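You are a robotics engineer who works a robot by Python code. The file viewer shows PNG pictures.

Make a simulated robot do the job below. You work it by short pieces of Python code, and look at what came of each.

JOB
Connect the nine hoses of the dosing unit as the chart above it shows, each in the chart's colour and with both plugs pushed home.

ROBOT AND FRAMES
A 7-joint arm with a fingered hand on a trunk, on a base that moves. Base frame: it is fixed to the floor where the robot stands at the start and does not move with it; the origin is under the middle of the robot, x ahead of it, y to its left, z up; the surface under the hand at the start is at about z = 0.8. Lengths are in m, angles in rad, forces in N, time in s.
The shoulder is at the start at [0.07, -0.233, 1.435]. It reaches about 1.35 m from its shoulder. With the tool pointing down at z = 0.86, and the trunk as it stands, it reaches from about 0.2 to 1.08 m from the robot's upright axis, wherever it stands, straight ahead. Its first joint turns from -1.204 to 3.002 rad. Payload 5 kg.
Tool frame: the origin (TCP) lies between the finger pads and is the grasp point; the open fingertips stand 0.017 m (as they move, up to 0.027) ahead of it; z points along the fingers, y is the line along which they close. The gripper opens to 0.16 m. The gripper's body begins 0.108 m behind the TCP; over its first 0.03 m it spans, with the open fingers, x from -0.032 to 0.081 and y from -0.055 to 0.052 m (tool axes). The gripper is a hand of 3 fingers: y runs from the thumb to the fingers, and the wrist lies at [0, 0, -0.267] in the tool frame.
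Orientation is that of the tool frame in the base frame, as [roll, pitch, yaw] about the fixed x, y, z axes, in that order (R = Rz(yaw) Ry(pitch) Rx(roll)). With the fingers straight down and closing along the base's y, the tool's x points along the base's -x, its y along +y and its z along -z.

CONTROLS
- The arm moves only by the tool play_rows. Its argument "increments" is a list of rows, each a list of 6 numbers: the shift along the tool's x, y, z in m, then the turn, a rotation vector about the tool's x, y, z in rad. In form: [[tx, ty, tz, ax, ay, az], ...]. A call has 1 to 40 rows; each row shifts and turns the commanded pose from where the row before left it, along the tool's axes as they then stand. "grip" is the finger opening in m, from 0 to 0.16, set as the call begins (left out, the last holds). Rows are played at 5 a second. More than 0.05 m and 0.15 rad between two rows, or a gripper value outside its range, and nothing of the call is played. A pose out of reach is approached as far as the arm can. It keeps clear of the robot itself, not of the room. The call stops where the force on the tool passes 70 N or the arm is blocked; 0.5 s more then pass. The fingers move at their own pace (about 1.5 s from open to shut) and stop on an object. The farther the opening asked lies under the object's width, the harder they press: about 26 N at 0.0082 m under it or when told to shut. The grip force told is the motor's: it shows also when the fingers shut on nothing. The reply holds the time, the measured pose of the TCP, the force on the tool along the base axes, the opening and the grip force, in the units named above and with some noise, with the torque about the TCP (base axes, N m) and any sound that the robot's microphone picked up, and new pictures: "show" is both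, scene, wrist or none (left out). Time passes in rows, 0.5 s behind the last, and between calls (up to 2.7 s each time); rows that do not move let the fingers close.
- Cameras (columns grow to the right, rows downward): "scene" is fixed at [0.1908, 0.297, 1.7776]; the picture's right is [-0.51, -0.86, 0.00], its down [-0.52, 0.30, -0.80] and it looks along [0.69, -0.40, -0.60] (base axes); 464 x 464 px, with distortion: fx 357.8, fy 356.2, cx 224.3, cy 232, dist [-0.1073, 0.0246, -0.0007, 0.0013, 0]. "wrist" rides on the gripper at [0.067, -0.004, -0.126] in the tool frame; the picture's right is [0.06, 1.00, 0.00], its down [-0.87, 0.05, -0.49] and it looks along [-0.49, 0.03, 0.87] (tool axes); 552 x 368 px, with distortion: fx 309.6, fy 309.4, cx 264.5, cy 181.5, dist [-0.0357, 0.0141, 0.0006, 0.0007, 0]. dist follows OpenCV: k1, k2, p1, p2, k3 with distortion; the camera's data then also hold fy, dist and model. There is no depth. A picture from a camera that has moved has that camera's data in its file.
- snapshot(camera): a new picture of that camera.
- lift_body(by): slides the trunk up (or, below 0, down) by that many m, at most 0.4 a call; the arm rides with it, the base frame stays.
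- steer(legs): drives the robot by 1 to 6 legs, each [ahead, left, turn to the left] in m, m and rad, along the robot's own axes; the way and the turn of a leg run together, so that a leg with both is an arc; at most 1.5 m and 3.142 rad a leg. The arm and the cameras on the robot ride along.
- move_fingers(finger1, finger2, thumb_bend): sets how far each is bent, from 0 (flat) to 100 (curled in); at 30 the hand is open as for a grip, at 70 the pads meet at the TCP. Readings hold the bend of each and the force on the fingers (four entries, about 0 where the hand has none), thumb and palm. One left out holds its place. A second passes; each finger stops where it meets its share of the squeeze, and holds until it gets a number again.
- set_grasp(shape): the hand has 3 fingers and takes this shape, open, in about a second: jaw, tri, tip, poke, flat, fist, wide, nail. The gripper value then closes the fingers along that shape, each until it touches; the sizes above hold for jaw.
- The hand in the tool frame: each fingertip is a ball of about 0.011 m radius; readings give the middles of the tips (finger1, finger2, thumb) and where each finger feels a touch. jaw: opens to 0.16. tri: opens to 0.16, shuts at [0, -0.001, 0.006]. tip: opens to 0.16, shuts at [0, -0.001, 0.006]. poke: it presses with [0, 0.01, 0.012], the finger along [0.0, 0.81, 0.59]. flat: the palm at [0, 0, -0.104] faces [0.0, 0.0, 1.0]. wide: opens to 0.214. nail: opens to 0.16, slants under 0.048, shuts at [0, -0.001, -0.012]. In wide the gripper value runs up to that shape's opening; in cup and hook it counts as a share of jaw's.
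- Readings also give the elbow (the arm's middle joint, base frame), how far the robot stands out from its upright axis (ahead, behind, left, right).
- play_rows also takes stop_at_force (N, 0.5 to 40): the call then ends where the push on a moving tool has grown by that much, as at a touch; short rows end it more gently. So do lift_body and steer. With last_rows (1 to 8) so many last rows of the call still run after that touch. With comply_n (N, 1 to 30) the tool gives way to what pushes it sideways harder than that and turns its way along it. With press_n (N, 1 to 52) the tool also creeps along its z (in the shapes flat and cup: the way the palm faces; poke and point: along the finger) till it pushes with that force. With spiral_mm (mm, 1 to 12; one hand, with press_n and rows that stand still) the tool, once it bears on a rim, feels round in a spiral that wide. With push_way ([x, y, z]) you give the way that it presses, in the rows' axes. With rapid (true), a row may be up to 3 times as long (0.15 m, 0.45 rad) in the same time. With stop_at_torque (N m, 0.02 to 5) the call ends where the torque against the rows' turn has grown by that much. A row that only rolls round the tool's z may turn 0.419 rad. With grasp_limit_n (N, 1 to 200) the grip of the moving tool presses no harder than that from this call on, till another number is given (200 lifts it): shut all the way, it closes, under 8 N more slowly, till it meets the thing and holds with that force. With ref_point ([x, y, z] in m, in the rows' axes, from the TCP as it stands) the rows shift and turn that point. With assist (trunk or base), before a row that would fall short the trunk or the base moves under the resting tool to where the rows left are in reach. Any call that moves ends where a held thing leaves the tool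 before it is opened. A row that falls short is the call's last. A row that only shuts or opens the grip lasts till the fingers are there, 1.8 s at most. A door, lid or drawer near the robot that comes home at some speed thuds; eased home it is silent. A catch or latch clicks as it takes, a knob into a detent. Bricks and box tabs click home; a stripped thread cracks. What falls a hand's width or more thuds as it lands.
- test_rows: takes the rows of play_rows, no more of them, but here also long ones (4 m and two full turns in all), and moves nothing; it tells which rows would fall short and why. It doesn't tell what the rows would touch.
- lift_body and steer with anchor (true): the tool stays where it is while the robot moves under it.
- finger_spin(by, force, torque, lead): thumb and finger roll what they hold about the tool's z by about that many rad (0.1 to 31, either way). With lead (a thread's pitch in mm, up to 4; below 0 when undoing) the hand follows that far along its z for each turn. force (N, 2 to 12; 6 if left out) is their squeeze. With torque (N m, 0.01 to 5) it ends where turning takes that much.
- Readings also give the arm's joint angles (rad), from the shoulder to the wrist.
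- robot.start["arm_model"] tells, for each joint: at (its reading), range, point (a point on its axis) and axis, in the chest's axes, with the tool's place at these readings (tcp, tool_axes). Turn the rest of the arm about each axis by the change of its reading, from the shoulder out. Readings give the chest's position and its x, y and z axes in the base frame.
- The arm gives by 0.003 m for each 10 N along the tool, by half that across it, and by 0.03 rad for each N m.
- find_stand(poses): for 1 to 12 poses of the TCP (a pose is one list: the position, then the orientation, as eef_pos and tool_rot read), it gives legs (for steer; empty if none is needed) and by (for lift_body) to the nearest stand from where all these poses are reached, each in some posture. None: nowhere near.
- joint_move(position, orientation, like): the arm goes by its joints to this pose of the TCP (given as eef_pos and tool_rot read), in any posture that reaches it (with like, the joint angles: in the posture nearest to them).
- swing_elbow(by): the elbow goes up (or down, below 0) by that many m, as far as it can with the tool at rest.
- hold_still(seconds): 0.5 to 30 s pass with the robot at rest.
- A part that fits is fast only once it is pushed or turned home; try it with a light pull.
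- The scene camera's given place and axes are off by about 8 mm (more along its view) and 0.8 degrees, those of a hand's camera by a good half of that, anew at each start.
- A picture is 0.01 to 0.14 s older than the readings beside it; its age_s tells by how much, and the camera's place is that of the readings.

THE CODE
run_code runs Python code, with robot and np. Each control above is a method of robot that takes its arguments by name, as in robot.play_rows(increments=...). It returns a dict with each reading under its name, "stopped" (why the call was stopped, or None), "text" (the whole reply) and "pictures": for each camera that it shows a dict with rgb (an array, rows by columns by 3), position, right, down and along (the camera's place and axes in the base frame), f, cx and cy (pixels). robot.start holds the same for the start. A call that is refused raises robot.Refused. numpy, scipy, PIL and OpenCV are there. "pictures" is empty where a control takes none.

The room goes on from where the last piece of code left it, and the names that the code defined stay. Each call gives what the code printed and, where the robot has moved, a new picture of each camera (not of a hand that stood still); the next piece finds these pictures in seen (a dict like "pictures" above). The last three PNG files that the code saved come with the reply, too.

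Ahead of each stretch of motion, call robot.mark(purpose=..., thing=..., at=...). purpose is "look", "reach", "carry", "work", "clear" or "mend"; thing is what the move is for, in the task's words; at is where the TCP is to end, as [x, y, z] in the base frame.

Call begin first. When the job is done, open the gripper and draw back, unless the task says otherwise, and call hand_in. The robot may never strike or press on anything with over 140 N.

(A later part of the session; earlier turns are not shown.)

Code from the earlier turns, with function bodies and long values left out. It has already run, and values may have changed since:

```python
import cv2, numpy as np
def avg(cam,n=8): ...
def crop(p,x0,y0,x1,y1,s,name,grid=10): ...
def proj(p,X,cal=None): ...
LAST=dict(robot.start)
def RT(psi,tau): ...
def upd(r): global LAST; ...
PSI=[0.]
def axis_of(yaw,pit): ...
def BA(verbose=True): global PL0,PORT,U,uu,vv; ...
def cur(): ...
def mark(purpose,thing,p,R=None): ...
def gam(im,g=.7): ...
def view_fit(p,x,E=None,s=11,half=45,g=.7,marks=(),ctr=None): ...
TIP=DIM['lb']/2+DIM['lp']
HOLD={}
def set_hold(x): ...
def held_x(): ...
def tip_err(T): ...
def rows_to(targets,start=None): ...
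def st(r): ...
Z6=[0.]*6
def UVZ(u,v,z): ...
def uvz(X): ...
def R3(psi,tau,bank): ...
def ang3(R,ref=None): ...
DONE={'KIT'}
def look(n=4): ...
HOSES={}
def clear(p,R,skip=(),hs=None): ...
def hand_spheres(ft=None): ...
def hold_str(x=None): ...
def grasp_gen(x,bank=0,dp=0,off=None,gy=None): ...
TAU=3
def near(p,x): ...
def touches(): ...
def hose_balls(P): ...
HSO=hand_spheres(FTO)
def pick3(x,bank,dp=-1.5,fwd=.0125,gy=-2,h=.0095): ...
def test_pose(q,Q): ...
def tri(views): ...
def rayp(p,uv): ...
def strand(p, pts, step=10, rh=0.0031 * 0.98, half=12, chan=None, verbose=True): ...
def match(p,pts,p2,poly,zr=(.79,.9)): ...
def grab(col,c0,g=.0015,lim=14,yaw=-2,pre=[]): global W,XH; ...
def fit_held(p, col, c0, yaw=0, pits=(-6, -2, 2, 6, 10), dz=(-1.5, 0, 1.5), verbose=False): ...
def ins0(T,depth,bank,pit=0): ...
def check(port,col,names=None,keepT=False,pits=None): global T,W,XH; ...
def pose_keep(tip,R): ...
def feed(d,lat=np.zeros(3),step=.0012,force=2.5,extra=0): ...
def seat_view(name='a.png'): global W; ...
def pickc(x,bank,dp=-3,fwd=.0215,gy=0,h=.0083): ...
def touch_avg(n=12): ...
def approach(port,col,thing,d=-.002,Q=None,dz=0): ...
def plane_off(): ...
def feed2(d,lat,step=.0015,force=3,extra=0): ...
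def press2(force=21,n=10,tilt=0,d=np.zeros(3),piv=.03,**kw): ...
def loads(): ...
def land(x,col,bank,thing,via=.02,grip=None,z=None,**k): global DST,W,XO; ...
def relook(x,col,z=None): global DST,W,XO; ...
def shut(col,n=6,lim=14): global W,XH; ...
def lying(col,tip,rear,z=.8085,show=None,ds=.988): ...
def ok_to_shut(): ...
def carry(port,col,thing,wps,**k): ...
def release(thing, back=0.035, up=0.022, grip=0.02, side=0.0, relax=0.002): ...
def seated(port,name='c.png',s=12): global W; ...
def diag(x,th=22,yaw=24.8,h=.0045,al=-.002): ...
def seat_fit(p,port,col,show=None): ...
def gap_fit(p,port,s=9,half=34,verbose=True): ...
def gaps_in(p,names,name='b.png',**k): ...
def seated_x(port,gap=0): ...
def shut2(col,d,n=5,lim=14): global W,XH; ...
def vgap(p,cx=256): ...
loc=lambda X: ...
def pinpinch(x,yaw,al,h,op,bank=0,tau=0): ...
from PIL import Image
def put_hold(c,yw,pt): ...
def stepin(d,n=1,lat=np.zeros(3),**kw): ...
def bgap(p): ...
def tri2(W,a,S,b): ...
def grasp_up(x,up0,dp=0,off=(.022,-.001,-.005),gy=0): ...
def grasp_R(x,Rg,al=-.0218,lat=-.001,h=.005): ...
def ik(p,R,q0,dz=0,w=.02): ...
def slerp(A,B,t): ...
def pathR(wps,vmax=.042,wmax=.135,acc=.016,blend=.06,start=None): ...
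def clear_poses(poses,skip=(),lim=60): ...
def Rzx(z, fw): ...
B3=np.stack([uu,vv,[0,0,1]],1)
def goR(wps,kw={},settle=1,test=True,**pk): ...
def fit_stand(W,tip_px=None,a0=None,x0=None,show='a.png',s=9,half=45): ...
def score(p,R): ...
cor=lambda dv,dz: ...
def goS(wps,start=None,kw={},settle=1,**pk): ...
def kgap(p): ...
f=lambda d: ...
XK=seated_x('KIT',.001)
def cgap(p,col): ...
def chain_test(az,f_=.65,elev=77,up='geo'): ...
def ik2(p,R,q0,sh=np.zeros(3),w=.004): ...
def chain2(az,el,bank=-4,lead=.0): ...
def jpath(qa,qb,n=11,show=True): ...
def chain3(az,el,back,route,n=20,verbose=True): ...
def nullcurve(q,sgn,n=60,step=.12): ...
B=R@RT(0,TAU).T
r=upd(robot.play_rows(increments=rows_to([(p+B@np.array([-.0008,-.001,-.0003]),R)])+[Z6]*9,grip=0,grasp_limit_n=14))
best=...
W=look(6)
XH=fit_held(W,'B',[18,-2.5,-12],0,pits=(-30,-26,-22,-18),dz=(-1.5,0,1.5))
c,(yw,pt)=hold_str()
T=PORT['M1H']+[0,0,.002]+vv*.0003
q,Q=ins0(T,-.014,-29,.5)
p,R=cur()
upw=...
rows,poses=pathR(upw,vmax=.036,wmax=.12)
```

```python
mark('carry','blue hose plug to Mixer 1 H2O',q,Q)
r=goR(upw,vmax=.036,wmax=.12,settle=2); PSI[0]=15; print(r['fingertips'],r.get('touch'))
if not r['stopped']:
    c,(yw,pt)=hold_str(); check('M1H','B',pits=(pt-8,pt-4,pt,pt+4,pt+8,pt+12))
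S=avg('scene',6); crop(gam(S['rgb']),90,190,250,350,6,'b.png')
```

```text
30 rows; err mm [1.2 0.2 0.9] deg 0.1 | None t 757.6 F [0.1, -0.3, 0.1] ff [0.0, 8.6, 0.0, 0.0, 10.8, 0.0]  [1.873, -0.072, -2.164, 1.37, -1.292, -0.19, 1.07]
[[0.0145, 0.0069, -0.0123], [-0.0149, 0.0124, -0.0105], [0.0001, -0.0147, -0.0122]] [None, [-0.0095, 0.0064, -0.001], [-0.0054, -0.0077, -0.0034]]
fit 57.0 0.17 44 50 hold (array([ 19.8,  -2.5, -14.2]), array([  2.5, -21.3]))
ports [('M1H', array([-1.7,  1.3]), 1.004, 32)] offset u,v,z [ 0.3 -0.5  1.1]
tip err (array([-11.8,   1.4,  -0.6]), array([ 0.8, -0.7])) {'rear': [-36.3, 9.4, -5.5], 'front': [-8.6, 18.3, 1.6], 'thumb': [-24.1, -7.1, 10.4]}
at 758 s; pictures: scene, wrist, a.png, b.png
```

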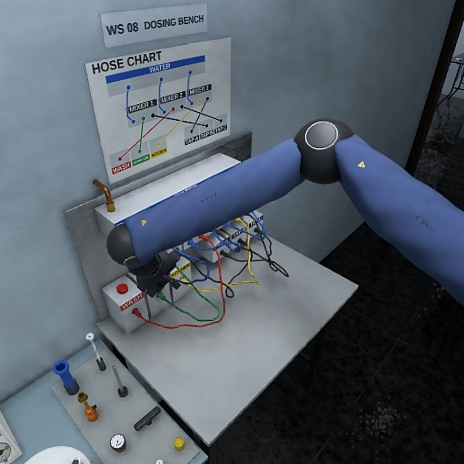

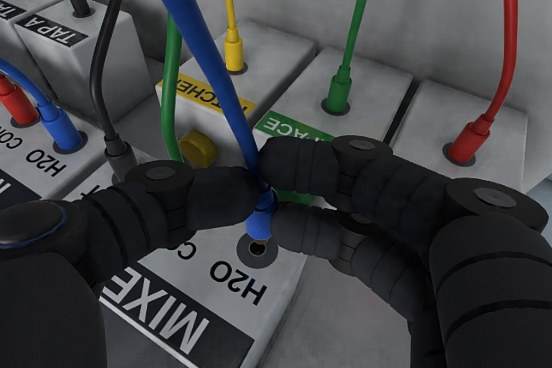

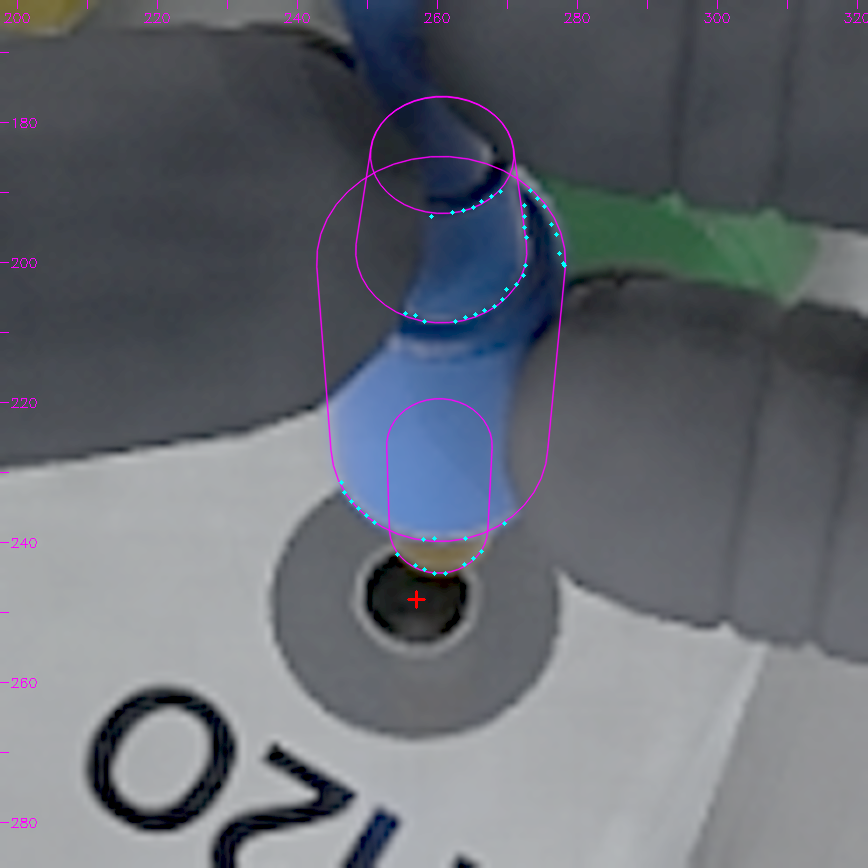

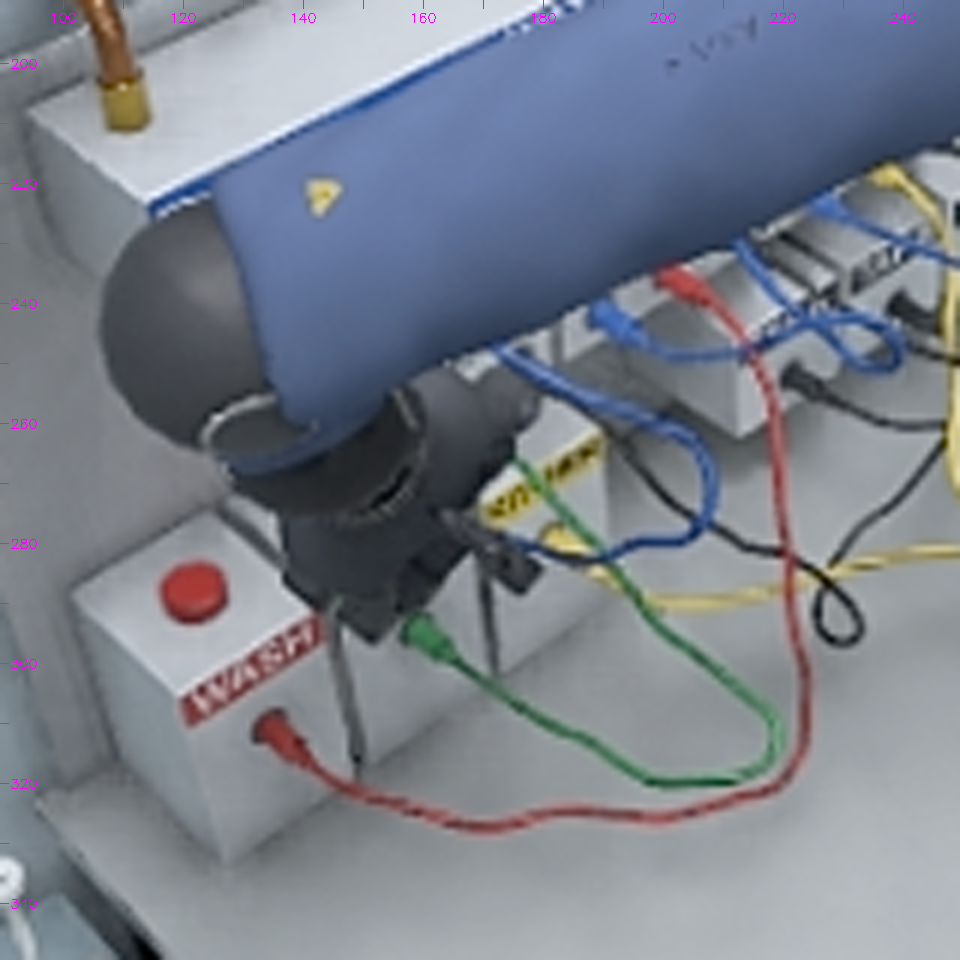

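```python
Wk=look(8); gaps_in(Wk,['KIT','SURF','WASH','M2H'],'b.png',half=28,s=5)
_,Q=ins0(T,-.002,-29,.3); print(np.round(ang3(Q,15),1))
approach('M1H','B','blue hose plug into Mixer 1 H2O',d=-.003,Q=Q,dz=0); plane_off()
```

```text
KIT gap mm 0.93 view angle 57 dist 0.3 edges 28 36 res 0.12 [ 1.3 -1.   0.9  0.3  0.3 -0.1]
SURF gap mm -0.11 view angle 52 dist 0.27 edges 46 58 res 0.12 [ 1.1 -1.1 -0.1  0.3  0.6 -0.6]
WASH gap mm -0.18 view angle 52 dist 0.27 edges 46 84 res 0.19 [ 0.9 -1.  -0.2  0.2  0.9 -1.2]
M2H gap mm 0.01 view angle 51 dist 0.27 edges 46 83 res 0.15 [ 1.3 -0.9  0.   0.  -0.2 -0.6]
[ 13.   25.9 -29. ]
None | t 758.7 F(u,v,z) [0.4 1.  0.7] mean None ff [0.0, 8.5, 0.0, 0.0, 10.8, 0.1] []
fit 57.5 0.15 37 40 hold (array([ 20.8,  -2.5, -13.4]), array([  2. , -16.2]))
ports [('M1H', array([-3.2,  3.2]), 1.008, 29)] offset u,v,z [ 0.4 -0.6  2.4]
tip err (array([-3.3,  1.6,  2.6]), array([2.4, 5.2])) {'rear': [-37.0, 10.3, -3.3], 'front': [-8.5, 18.2, 1.4], 'thumb': [-24.1, -6.7, 11.5]}
offset if at the face (v,z) [0.7 1.2]
at 759 s; pictures: scene, wrist, b.png, a.png
```

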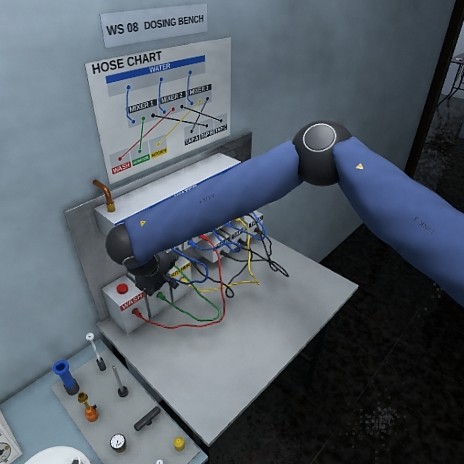

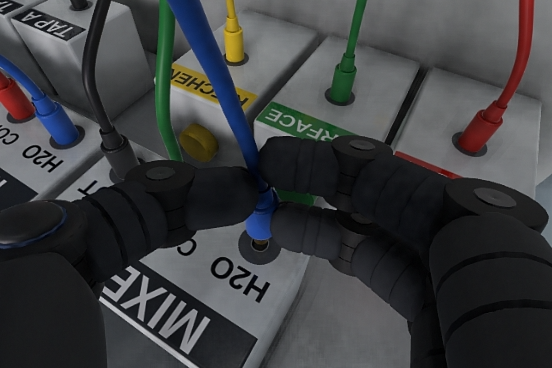

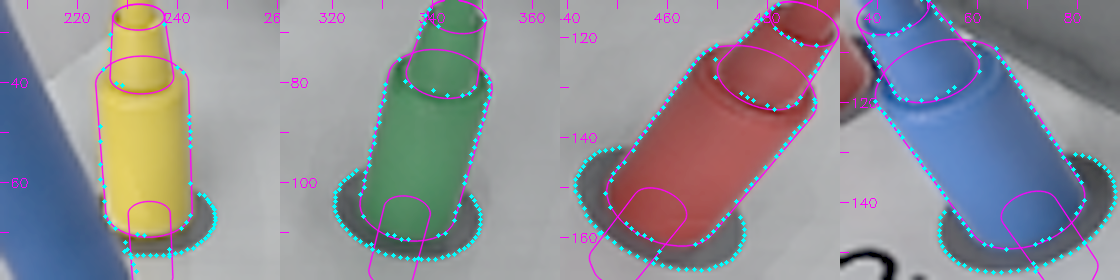

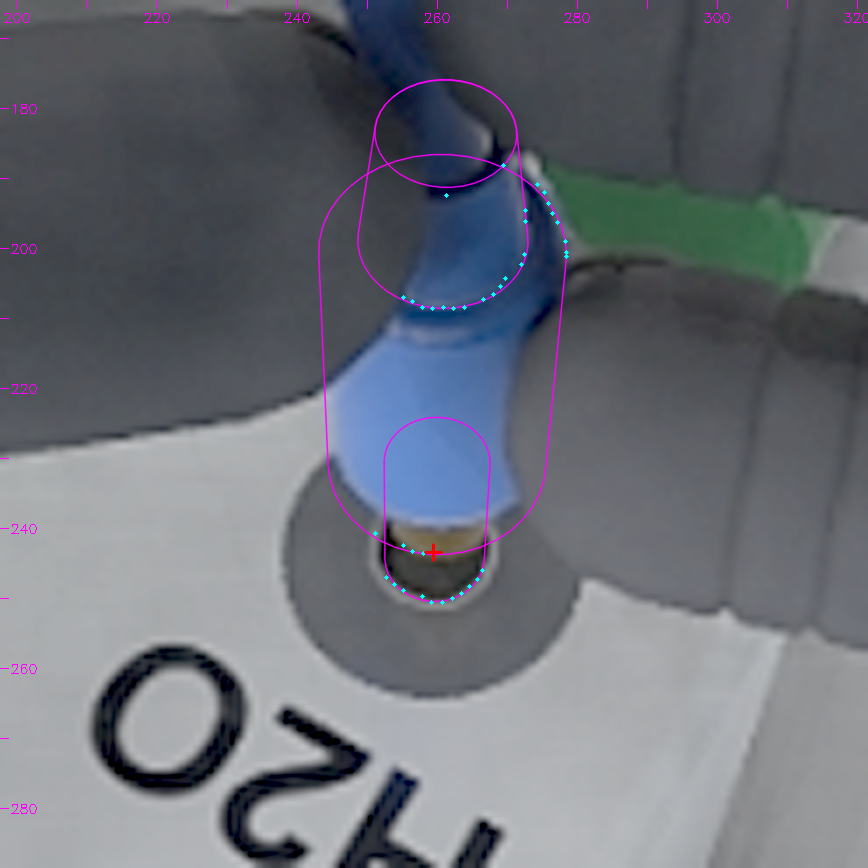

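```python
put_hold([19.8,-2.5,-14.2],2.5,-21.3); e=tip_err(T); print(e)
x=held_x(); tp=x[:3]+axis_of(*x[3:])*TIP; print(proj(W,tp),proj(W,T),proj(W,T+uu*e[0][0]*.001))
lat=-(vv*e[0][1]+np.array([0,0,e[0][2]]))*.001*.8; p,R=cur()
r=upd(robot.play_rows(increments=rows_to([(p+lat+uu*.0015,R)])+[Z6],stop_at_force=3)); st(r); print(tip_err(T)); seat_view()
```

```text
(array([-3.8,  0. , -0.7]), array([0.3, 0.6]))
[[260.09717283 239.56800471]] [[259.45315993 243.45424069]] [[259.46221817 240.56966795]]
None | t 759.3 F(u,v,z) [ 0.1 -0.2  0.1] mean None ff [0.0, 8.6, 0.0, 0.1, 10.9, 0.0] []
(array([-3.5,  0.8,  0. ]), array([0.3, 0.6]))
at 759 s; pictures: scene, wrist, a.png
```

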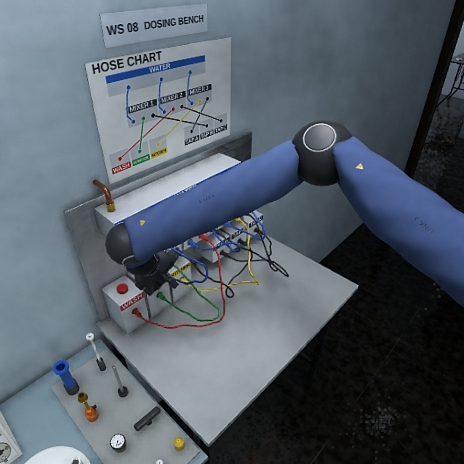

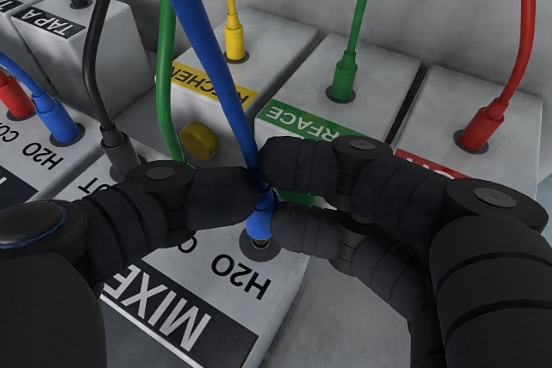

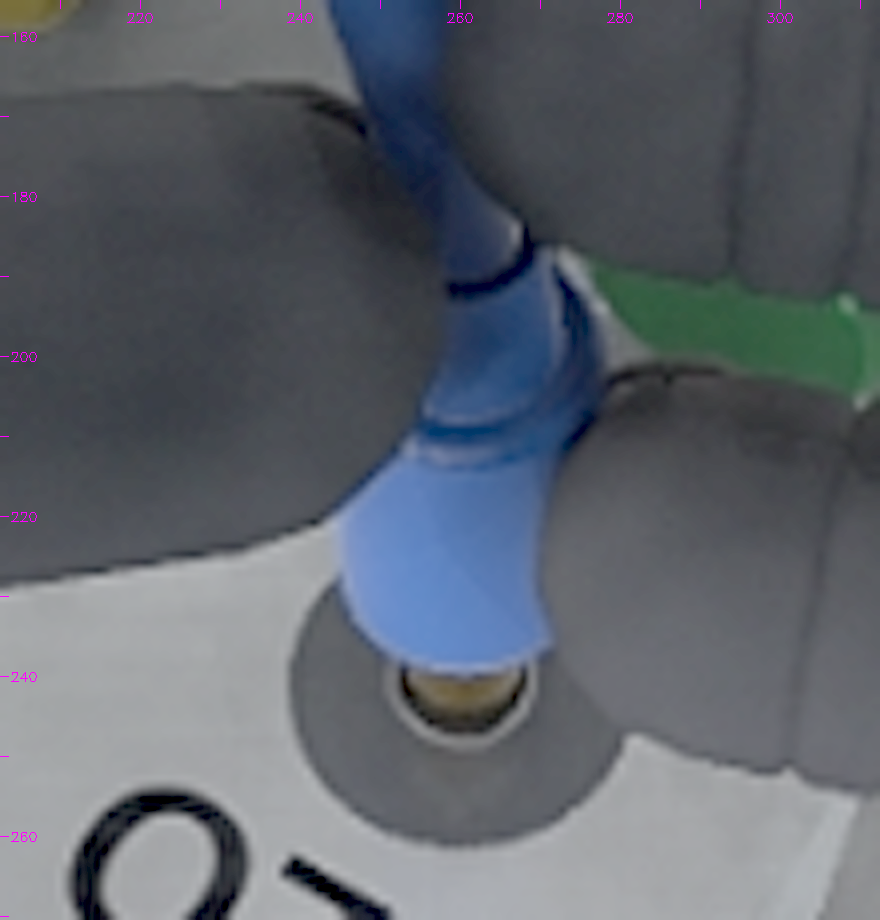

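```python
r=feed(.013,np.zeros(3),step=.0015,force=3); loads(); print(LAST['fingertips'],touches()); seat_view()
```

```text
stopped in row 8: the force on the tool changed by as much as was asked; the commanded pose now lies on the row's line, as far along as the tool got | t 761.5 F(u,v,z) [ 0.8 -1.3  0.9] mean None ff [0.1, 8.1, 0.0, 0.0, 11.6, 0.0] []
moved [ 7.5 -0.6 -1.3] tip [ 4.   0.3 -1.2]
F [ 0.8 -1.3  0.9] M about the mouth [0.009 0.027 0.034] hand [ 12.9  26.4 -28.8] tip (array([ 4. ,  0.3, -1.2]), array([0.3, 0.7]))
[[0.0145, 0.0069, -0.0123], [-0.0149, 0.0124, -0.0105], [0.0001, -0.0147, -0.0122]] [None, [-33.9, 7.9, -5.8], [-40.6, -3.4, 0.3]]
at 761 s; pictures: scene, wrist, a.png
```

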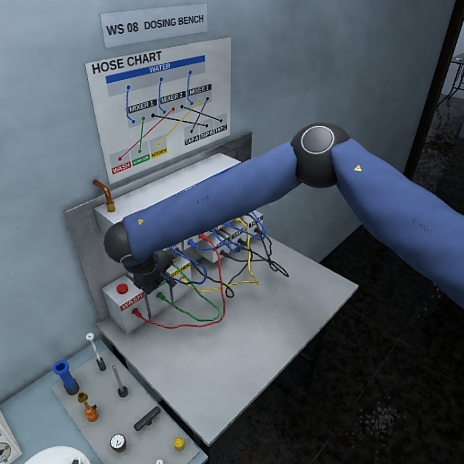

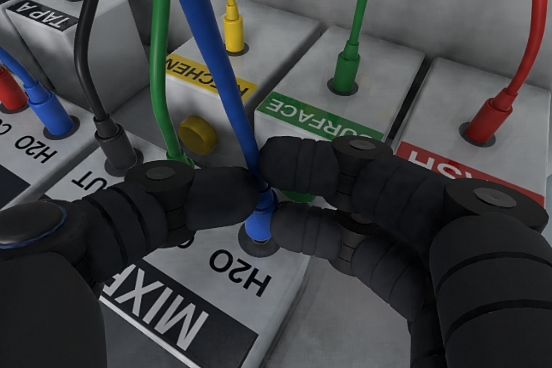

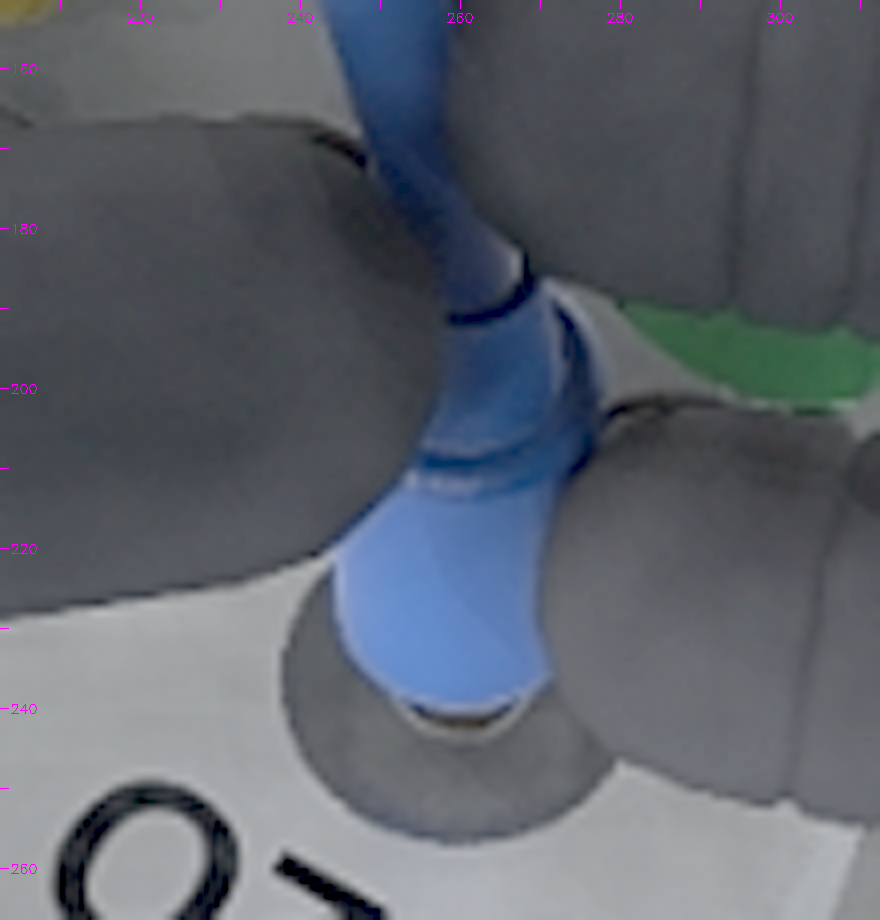

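```python
sn=press2(22,12,tilt=0,d=[0,0,.001],grasp_limit_n=18); print(sn); loads(); seat_view(); print(LAST['fingertips'])
```

```text
None | t 764.0 F(u,v,z) [-23.3  -2.1   3.2] mean [-13.51, -4.91, 1.61] ff [0.0, 12.1, 0.1, 0.1, 30.6, 0.0] [('heard', 'snap')]
  moved [13.4  0.2  1.2] [None, [-19.9, 8.6, -4.5], [-25.9, -3.9, 0.9]] (9, 'f2-M1')
True
F [-14.3  -1.1   1.6] M about the mouth [-0.002 -0.022 -0.021] hand [ 12.8  26.4 -28.8] tip (array([17.4,  0.3,  0. ]), array([0.1, 0.7]))
[[0.0148, 0.0041, -0.012], [-0.0149, 0.0124, -0.0105], [0.0001, -0.0147, -0.0122]]
at 764 s; pictures: scene, wrist, a.png
```

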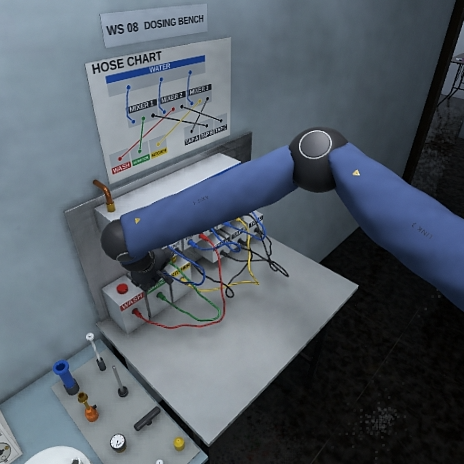

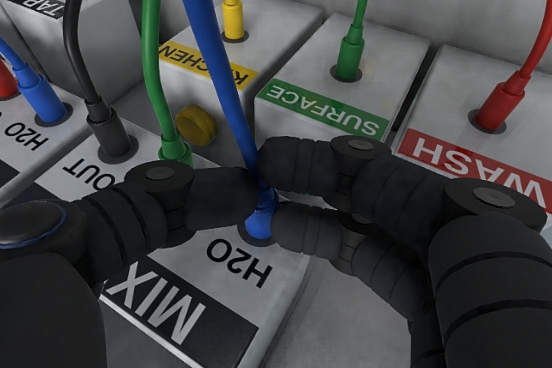

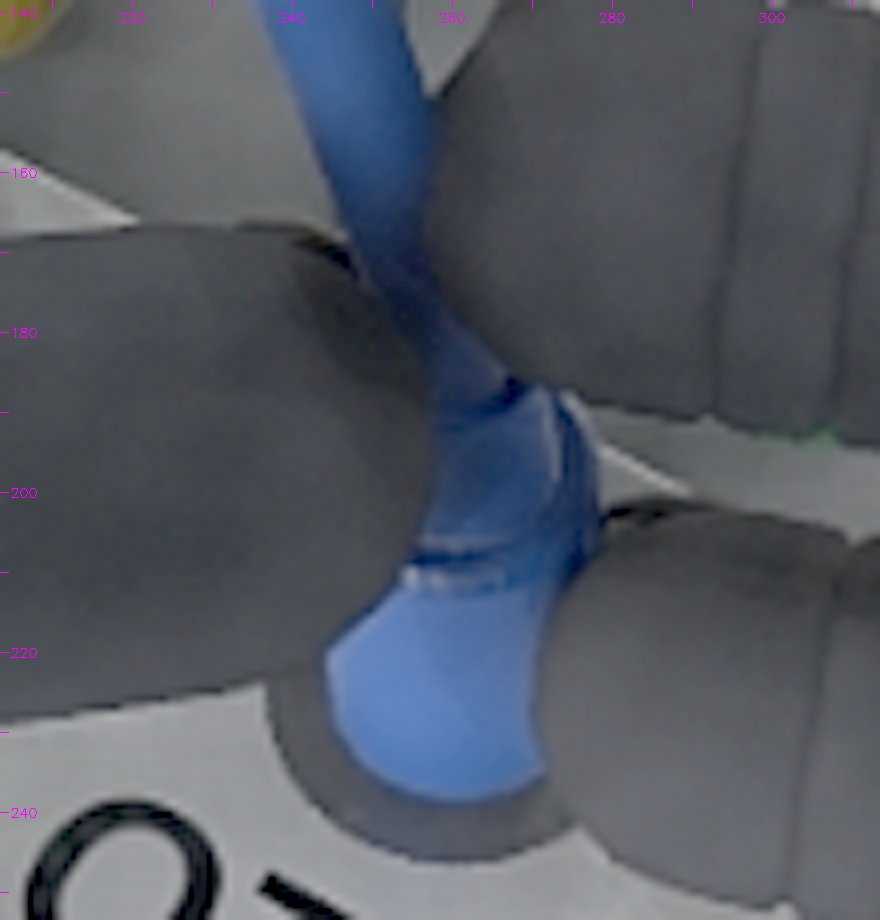

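```python
DONE.add('M1H'); p,R=cur(); p1=p-uu*.003; e=p1-R[:,2]*.06-uu*.012; mark('clear','blue hose plug in Mixer 1 H2O',e,R)
tg=[(p1,R),(p1,R),(p1,R),(p1-R[:,2]*.008,R),(p1-R[:,2]*.022-uu*.002,R),(p1-R[:,2]*.042-uu*.007,R),(e,R)]
r=upd(robot.play_rows(increments=rows_to(tg)+[Z6],grip=.026,grasp_limit_n=12)); st(r); HS=hand_spheres()
W=look(8); gaps_in(W,['M1H','M1C','M1O','KIT'],'b.png',half=28,s=5)
Image.fromarray(gam(W['rgb'])).resize((1104,736),Image.LANCZOS).save('a.png')
```

```text
None | t 766.2 F(u,v,z) [0.7 0.5 0. ] mean None ff [0.0, 0.0, 0.0, 0.1, 0.1, 0.1] []
M1H gap mm 0.02 view angle 36 dist 0.22 edges 46 62 res 0.16 [ 0.1 -0.   0.   0.2 -0.1 -0.2]
M1C gap mm 0.65 view angle 42 dist 0.24 edges 39 61 res 0.17 [ 0.3 -0.   0.6 -0.8 -0.6  1.7]
M1O gap mm 0.58 view angle 49 dist 0.27 edges 46 58 res 0.17 [ 0.5  0.   0.6 -0.5  0.3 -0.2]
KIT gap mm 1.38 view angle 60 dist 0.35 edges 31 36 res 0.12 [ 0.7 -0.2  1.4  0.1  0.8  0.3]
at 766 s; pictures: scene, wrist, b.png, a.png
```

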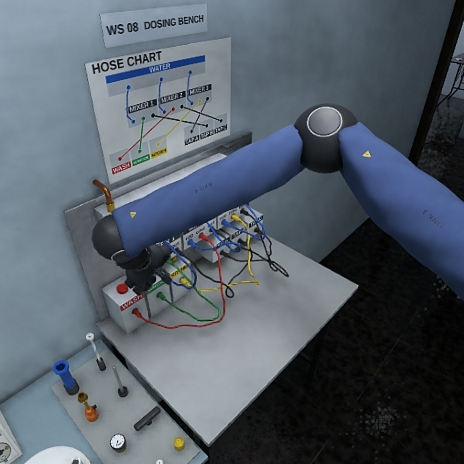

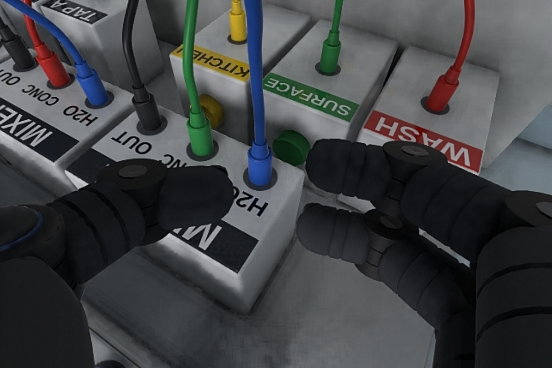

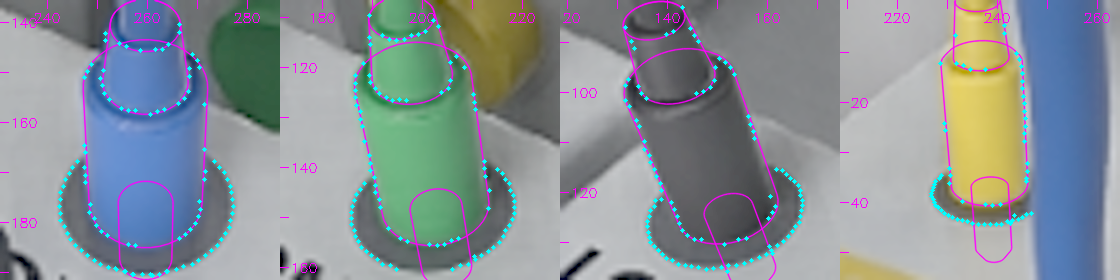

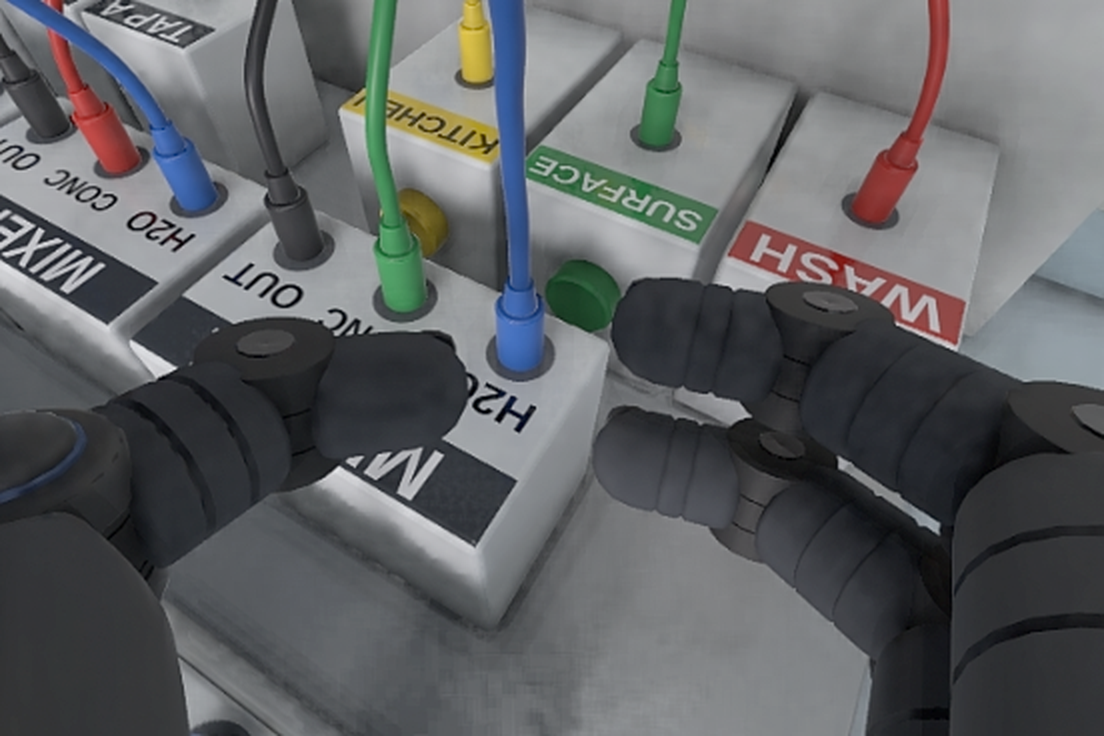

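```python
HOSES['B3']=[(-.04,.21,1.171),(-.1,.2,1.15),(-.17,.19,1.12),(-.21,.185,1.085),(-.2,.19,1.05),(-.14,.205,1.03),(-.04,.21,1.027)]
HS=HSO; res=[]
for b in range(-110,111,10):
    for dp in(0,8,16,24,32,40):
        G_,R_=grasp_gen(XK,b,dp,[.0228,-.002,-.0058],2); c=clear(G_,R_,skip=('KIT','yel')); hard=min(c[k][0] for k in('table','unit','plugs')); soft=min((v[0],k,v[1]) for k,v in c.items() if k not in('table','unit','plugs'))
        res.append((min(hard-3,soft[0]+8),b,dp,hard,soft))
for r_ in sorted(res,reverse=True)[:10]: print(r_)
```

```text
(1, 70, 32, 13, (-7, 'K2', 'cam'))
(0, 80, 8, 3, (0, 'K1', 'wrist'))
(-1, 90, 40, 6, (-9, 'K3', 'wrist'))
(-3, -60, 32, 1, (-11, 'grn', 'f2'))
(-4, -60, 40, 10, (-12, 'grn', 'cam'))
(-5, 100, 40, 0, (-13, 'K2', 'cam'))
(-5, -50, 32, -2, (-13, 'grn', 'palm'))
(-6, -80, 24, 6, (-14, 'grn', 'palm'))
(-7, 100, 32, -1, (-15, 'K2', 'wrist'))
(-7, 0, 40, 15, (-15, 'grn', 'palm'))
at 766 s; pictures: none, as the robot has not moved
```

```python
p,R=cur(); HS=hand_spheres([[.015,.045,-.008],[-.015,.045,-.008],[0,-.046,-.008]])
end=UVZ(-.44,.03,1.27); Re=R3(15.7,12,0)
w=[(p-R[:,2]*.07-uu*.05+vv*.02,R),(UVZ(-.33,.26,1.24),R3(14,18,-15)),(end,Re)]
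rows,poses=pathR(w,blend=.1); print(len(rows),f(clear_poses(poses[3:])))
mark('clear','the dosing unit',end,Re)
r=goR(w,blend=.1,settle=2,kw=dict(grip=.06))
S=avg('scene',10); W=look(8)
crop(gam(S['rgb'],.8),80,30,310,350,4,'a.png',grid=0); Image.fromarray(gam(W['rgb'])).rotate(180).resize((1104,736),Image.LANCZOS).save('b.png')
```

```text
17 {'B3': (38, 'th')}
19 rows; err mm [ 1.4 -2.5  1.7] deg 0.5 | None t 770.5 F [-1.0, 0.1, 0.1] ff [0.0, 0.0, 0.0, 0.0, 0.0, 0.0]  [2.454, 0.764, -2.108, 2.229, -1.197, 0.365, 1.136]
at 770 s; pictures: scene, wrist, a.png, b.png
```

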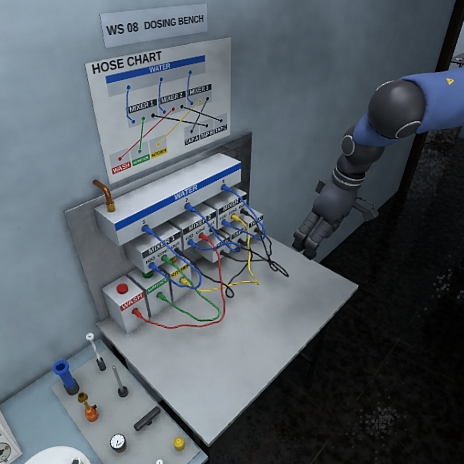

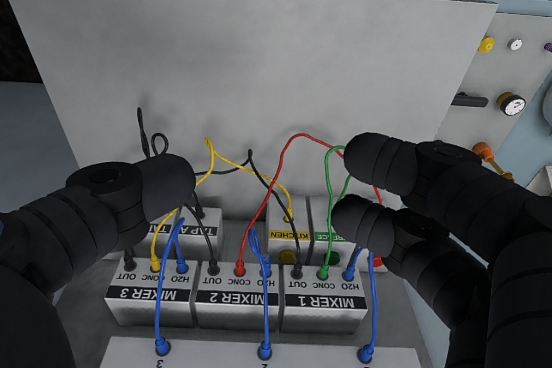

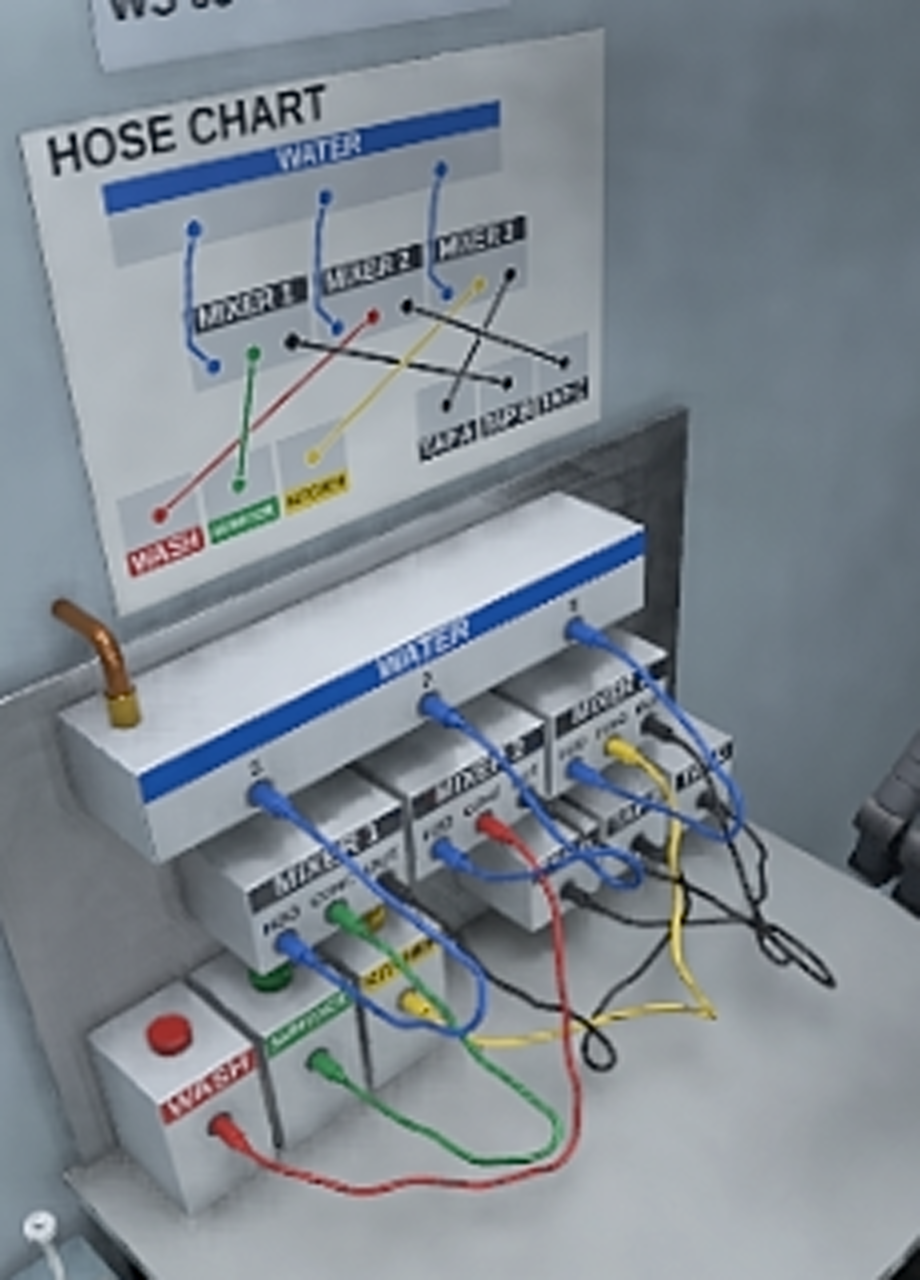

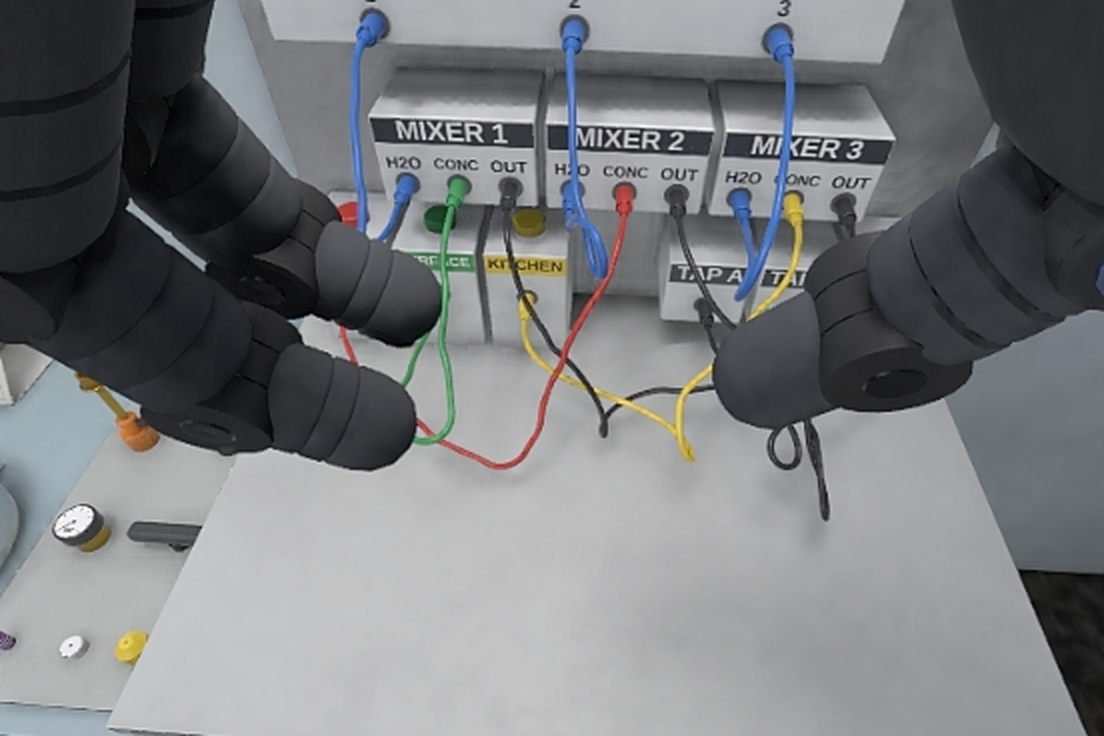

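```python
S0=robot.start['pictures']['scene']['rgb']; S=avg('scene',6)
Image.fromarray(np.hstack([crop(gam(S0),0,160,240,464,3,None,grid=0),crop(gam(S['rgb']),0,160,240,464,3,None,grid=0)])).save('a.png')
print(LAST['finger forces'],LAST['opening'],uvz(cur()[0]))
```

```text
[0.0, 0.0, 0.0, 0.0, 0.0, 0.0] 0.0601 [-0.4386  0.0275  1.2717]
at 770 s; pictures: a.png
```

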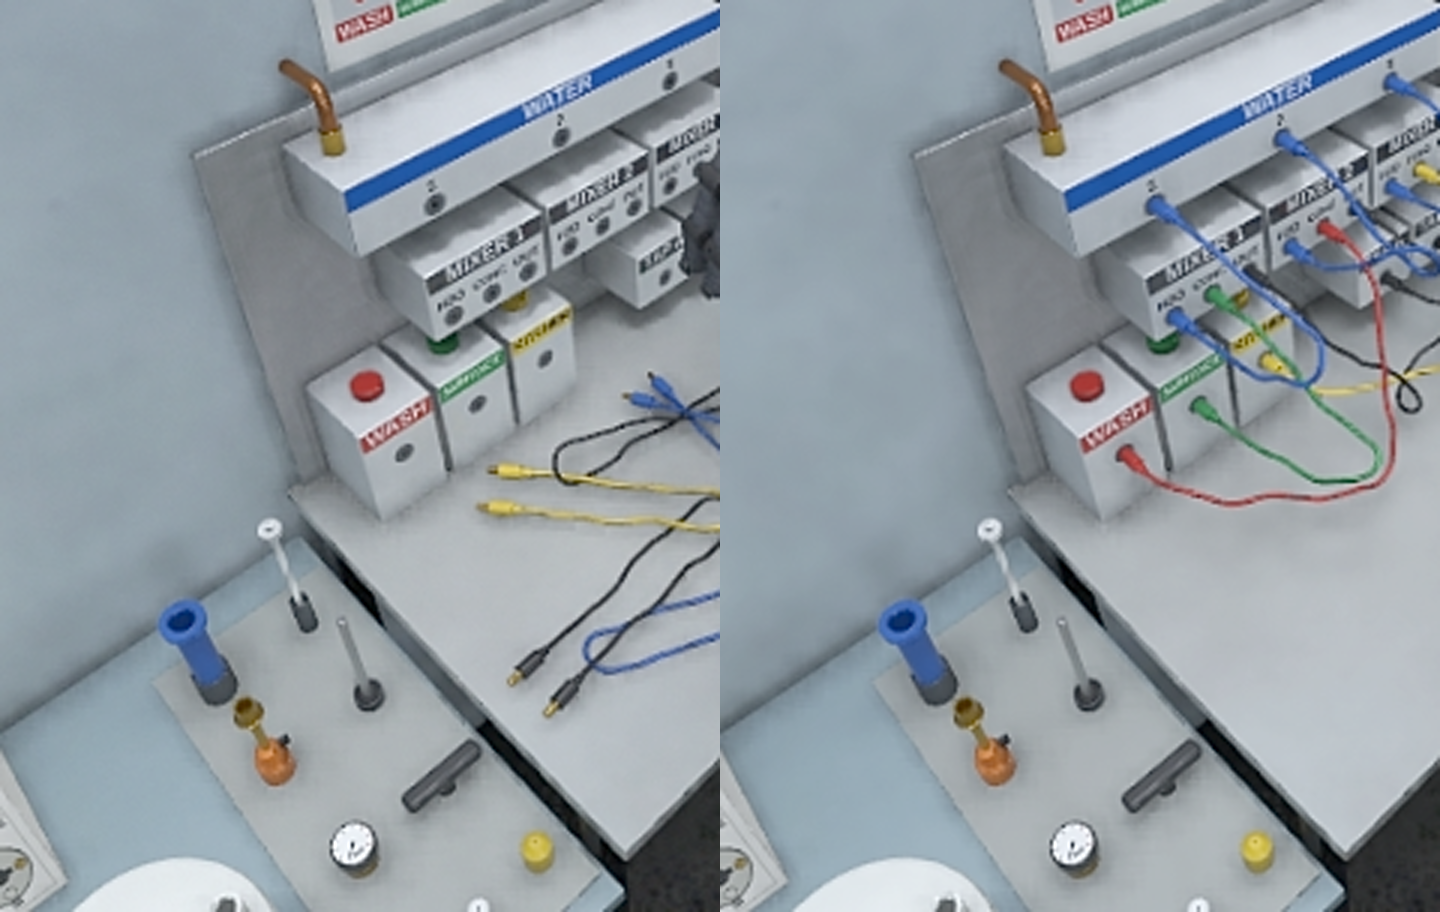

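Request:
hand_in()

```text
Handed in.
```

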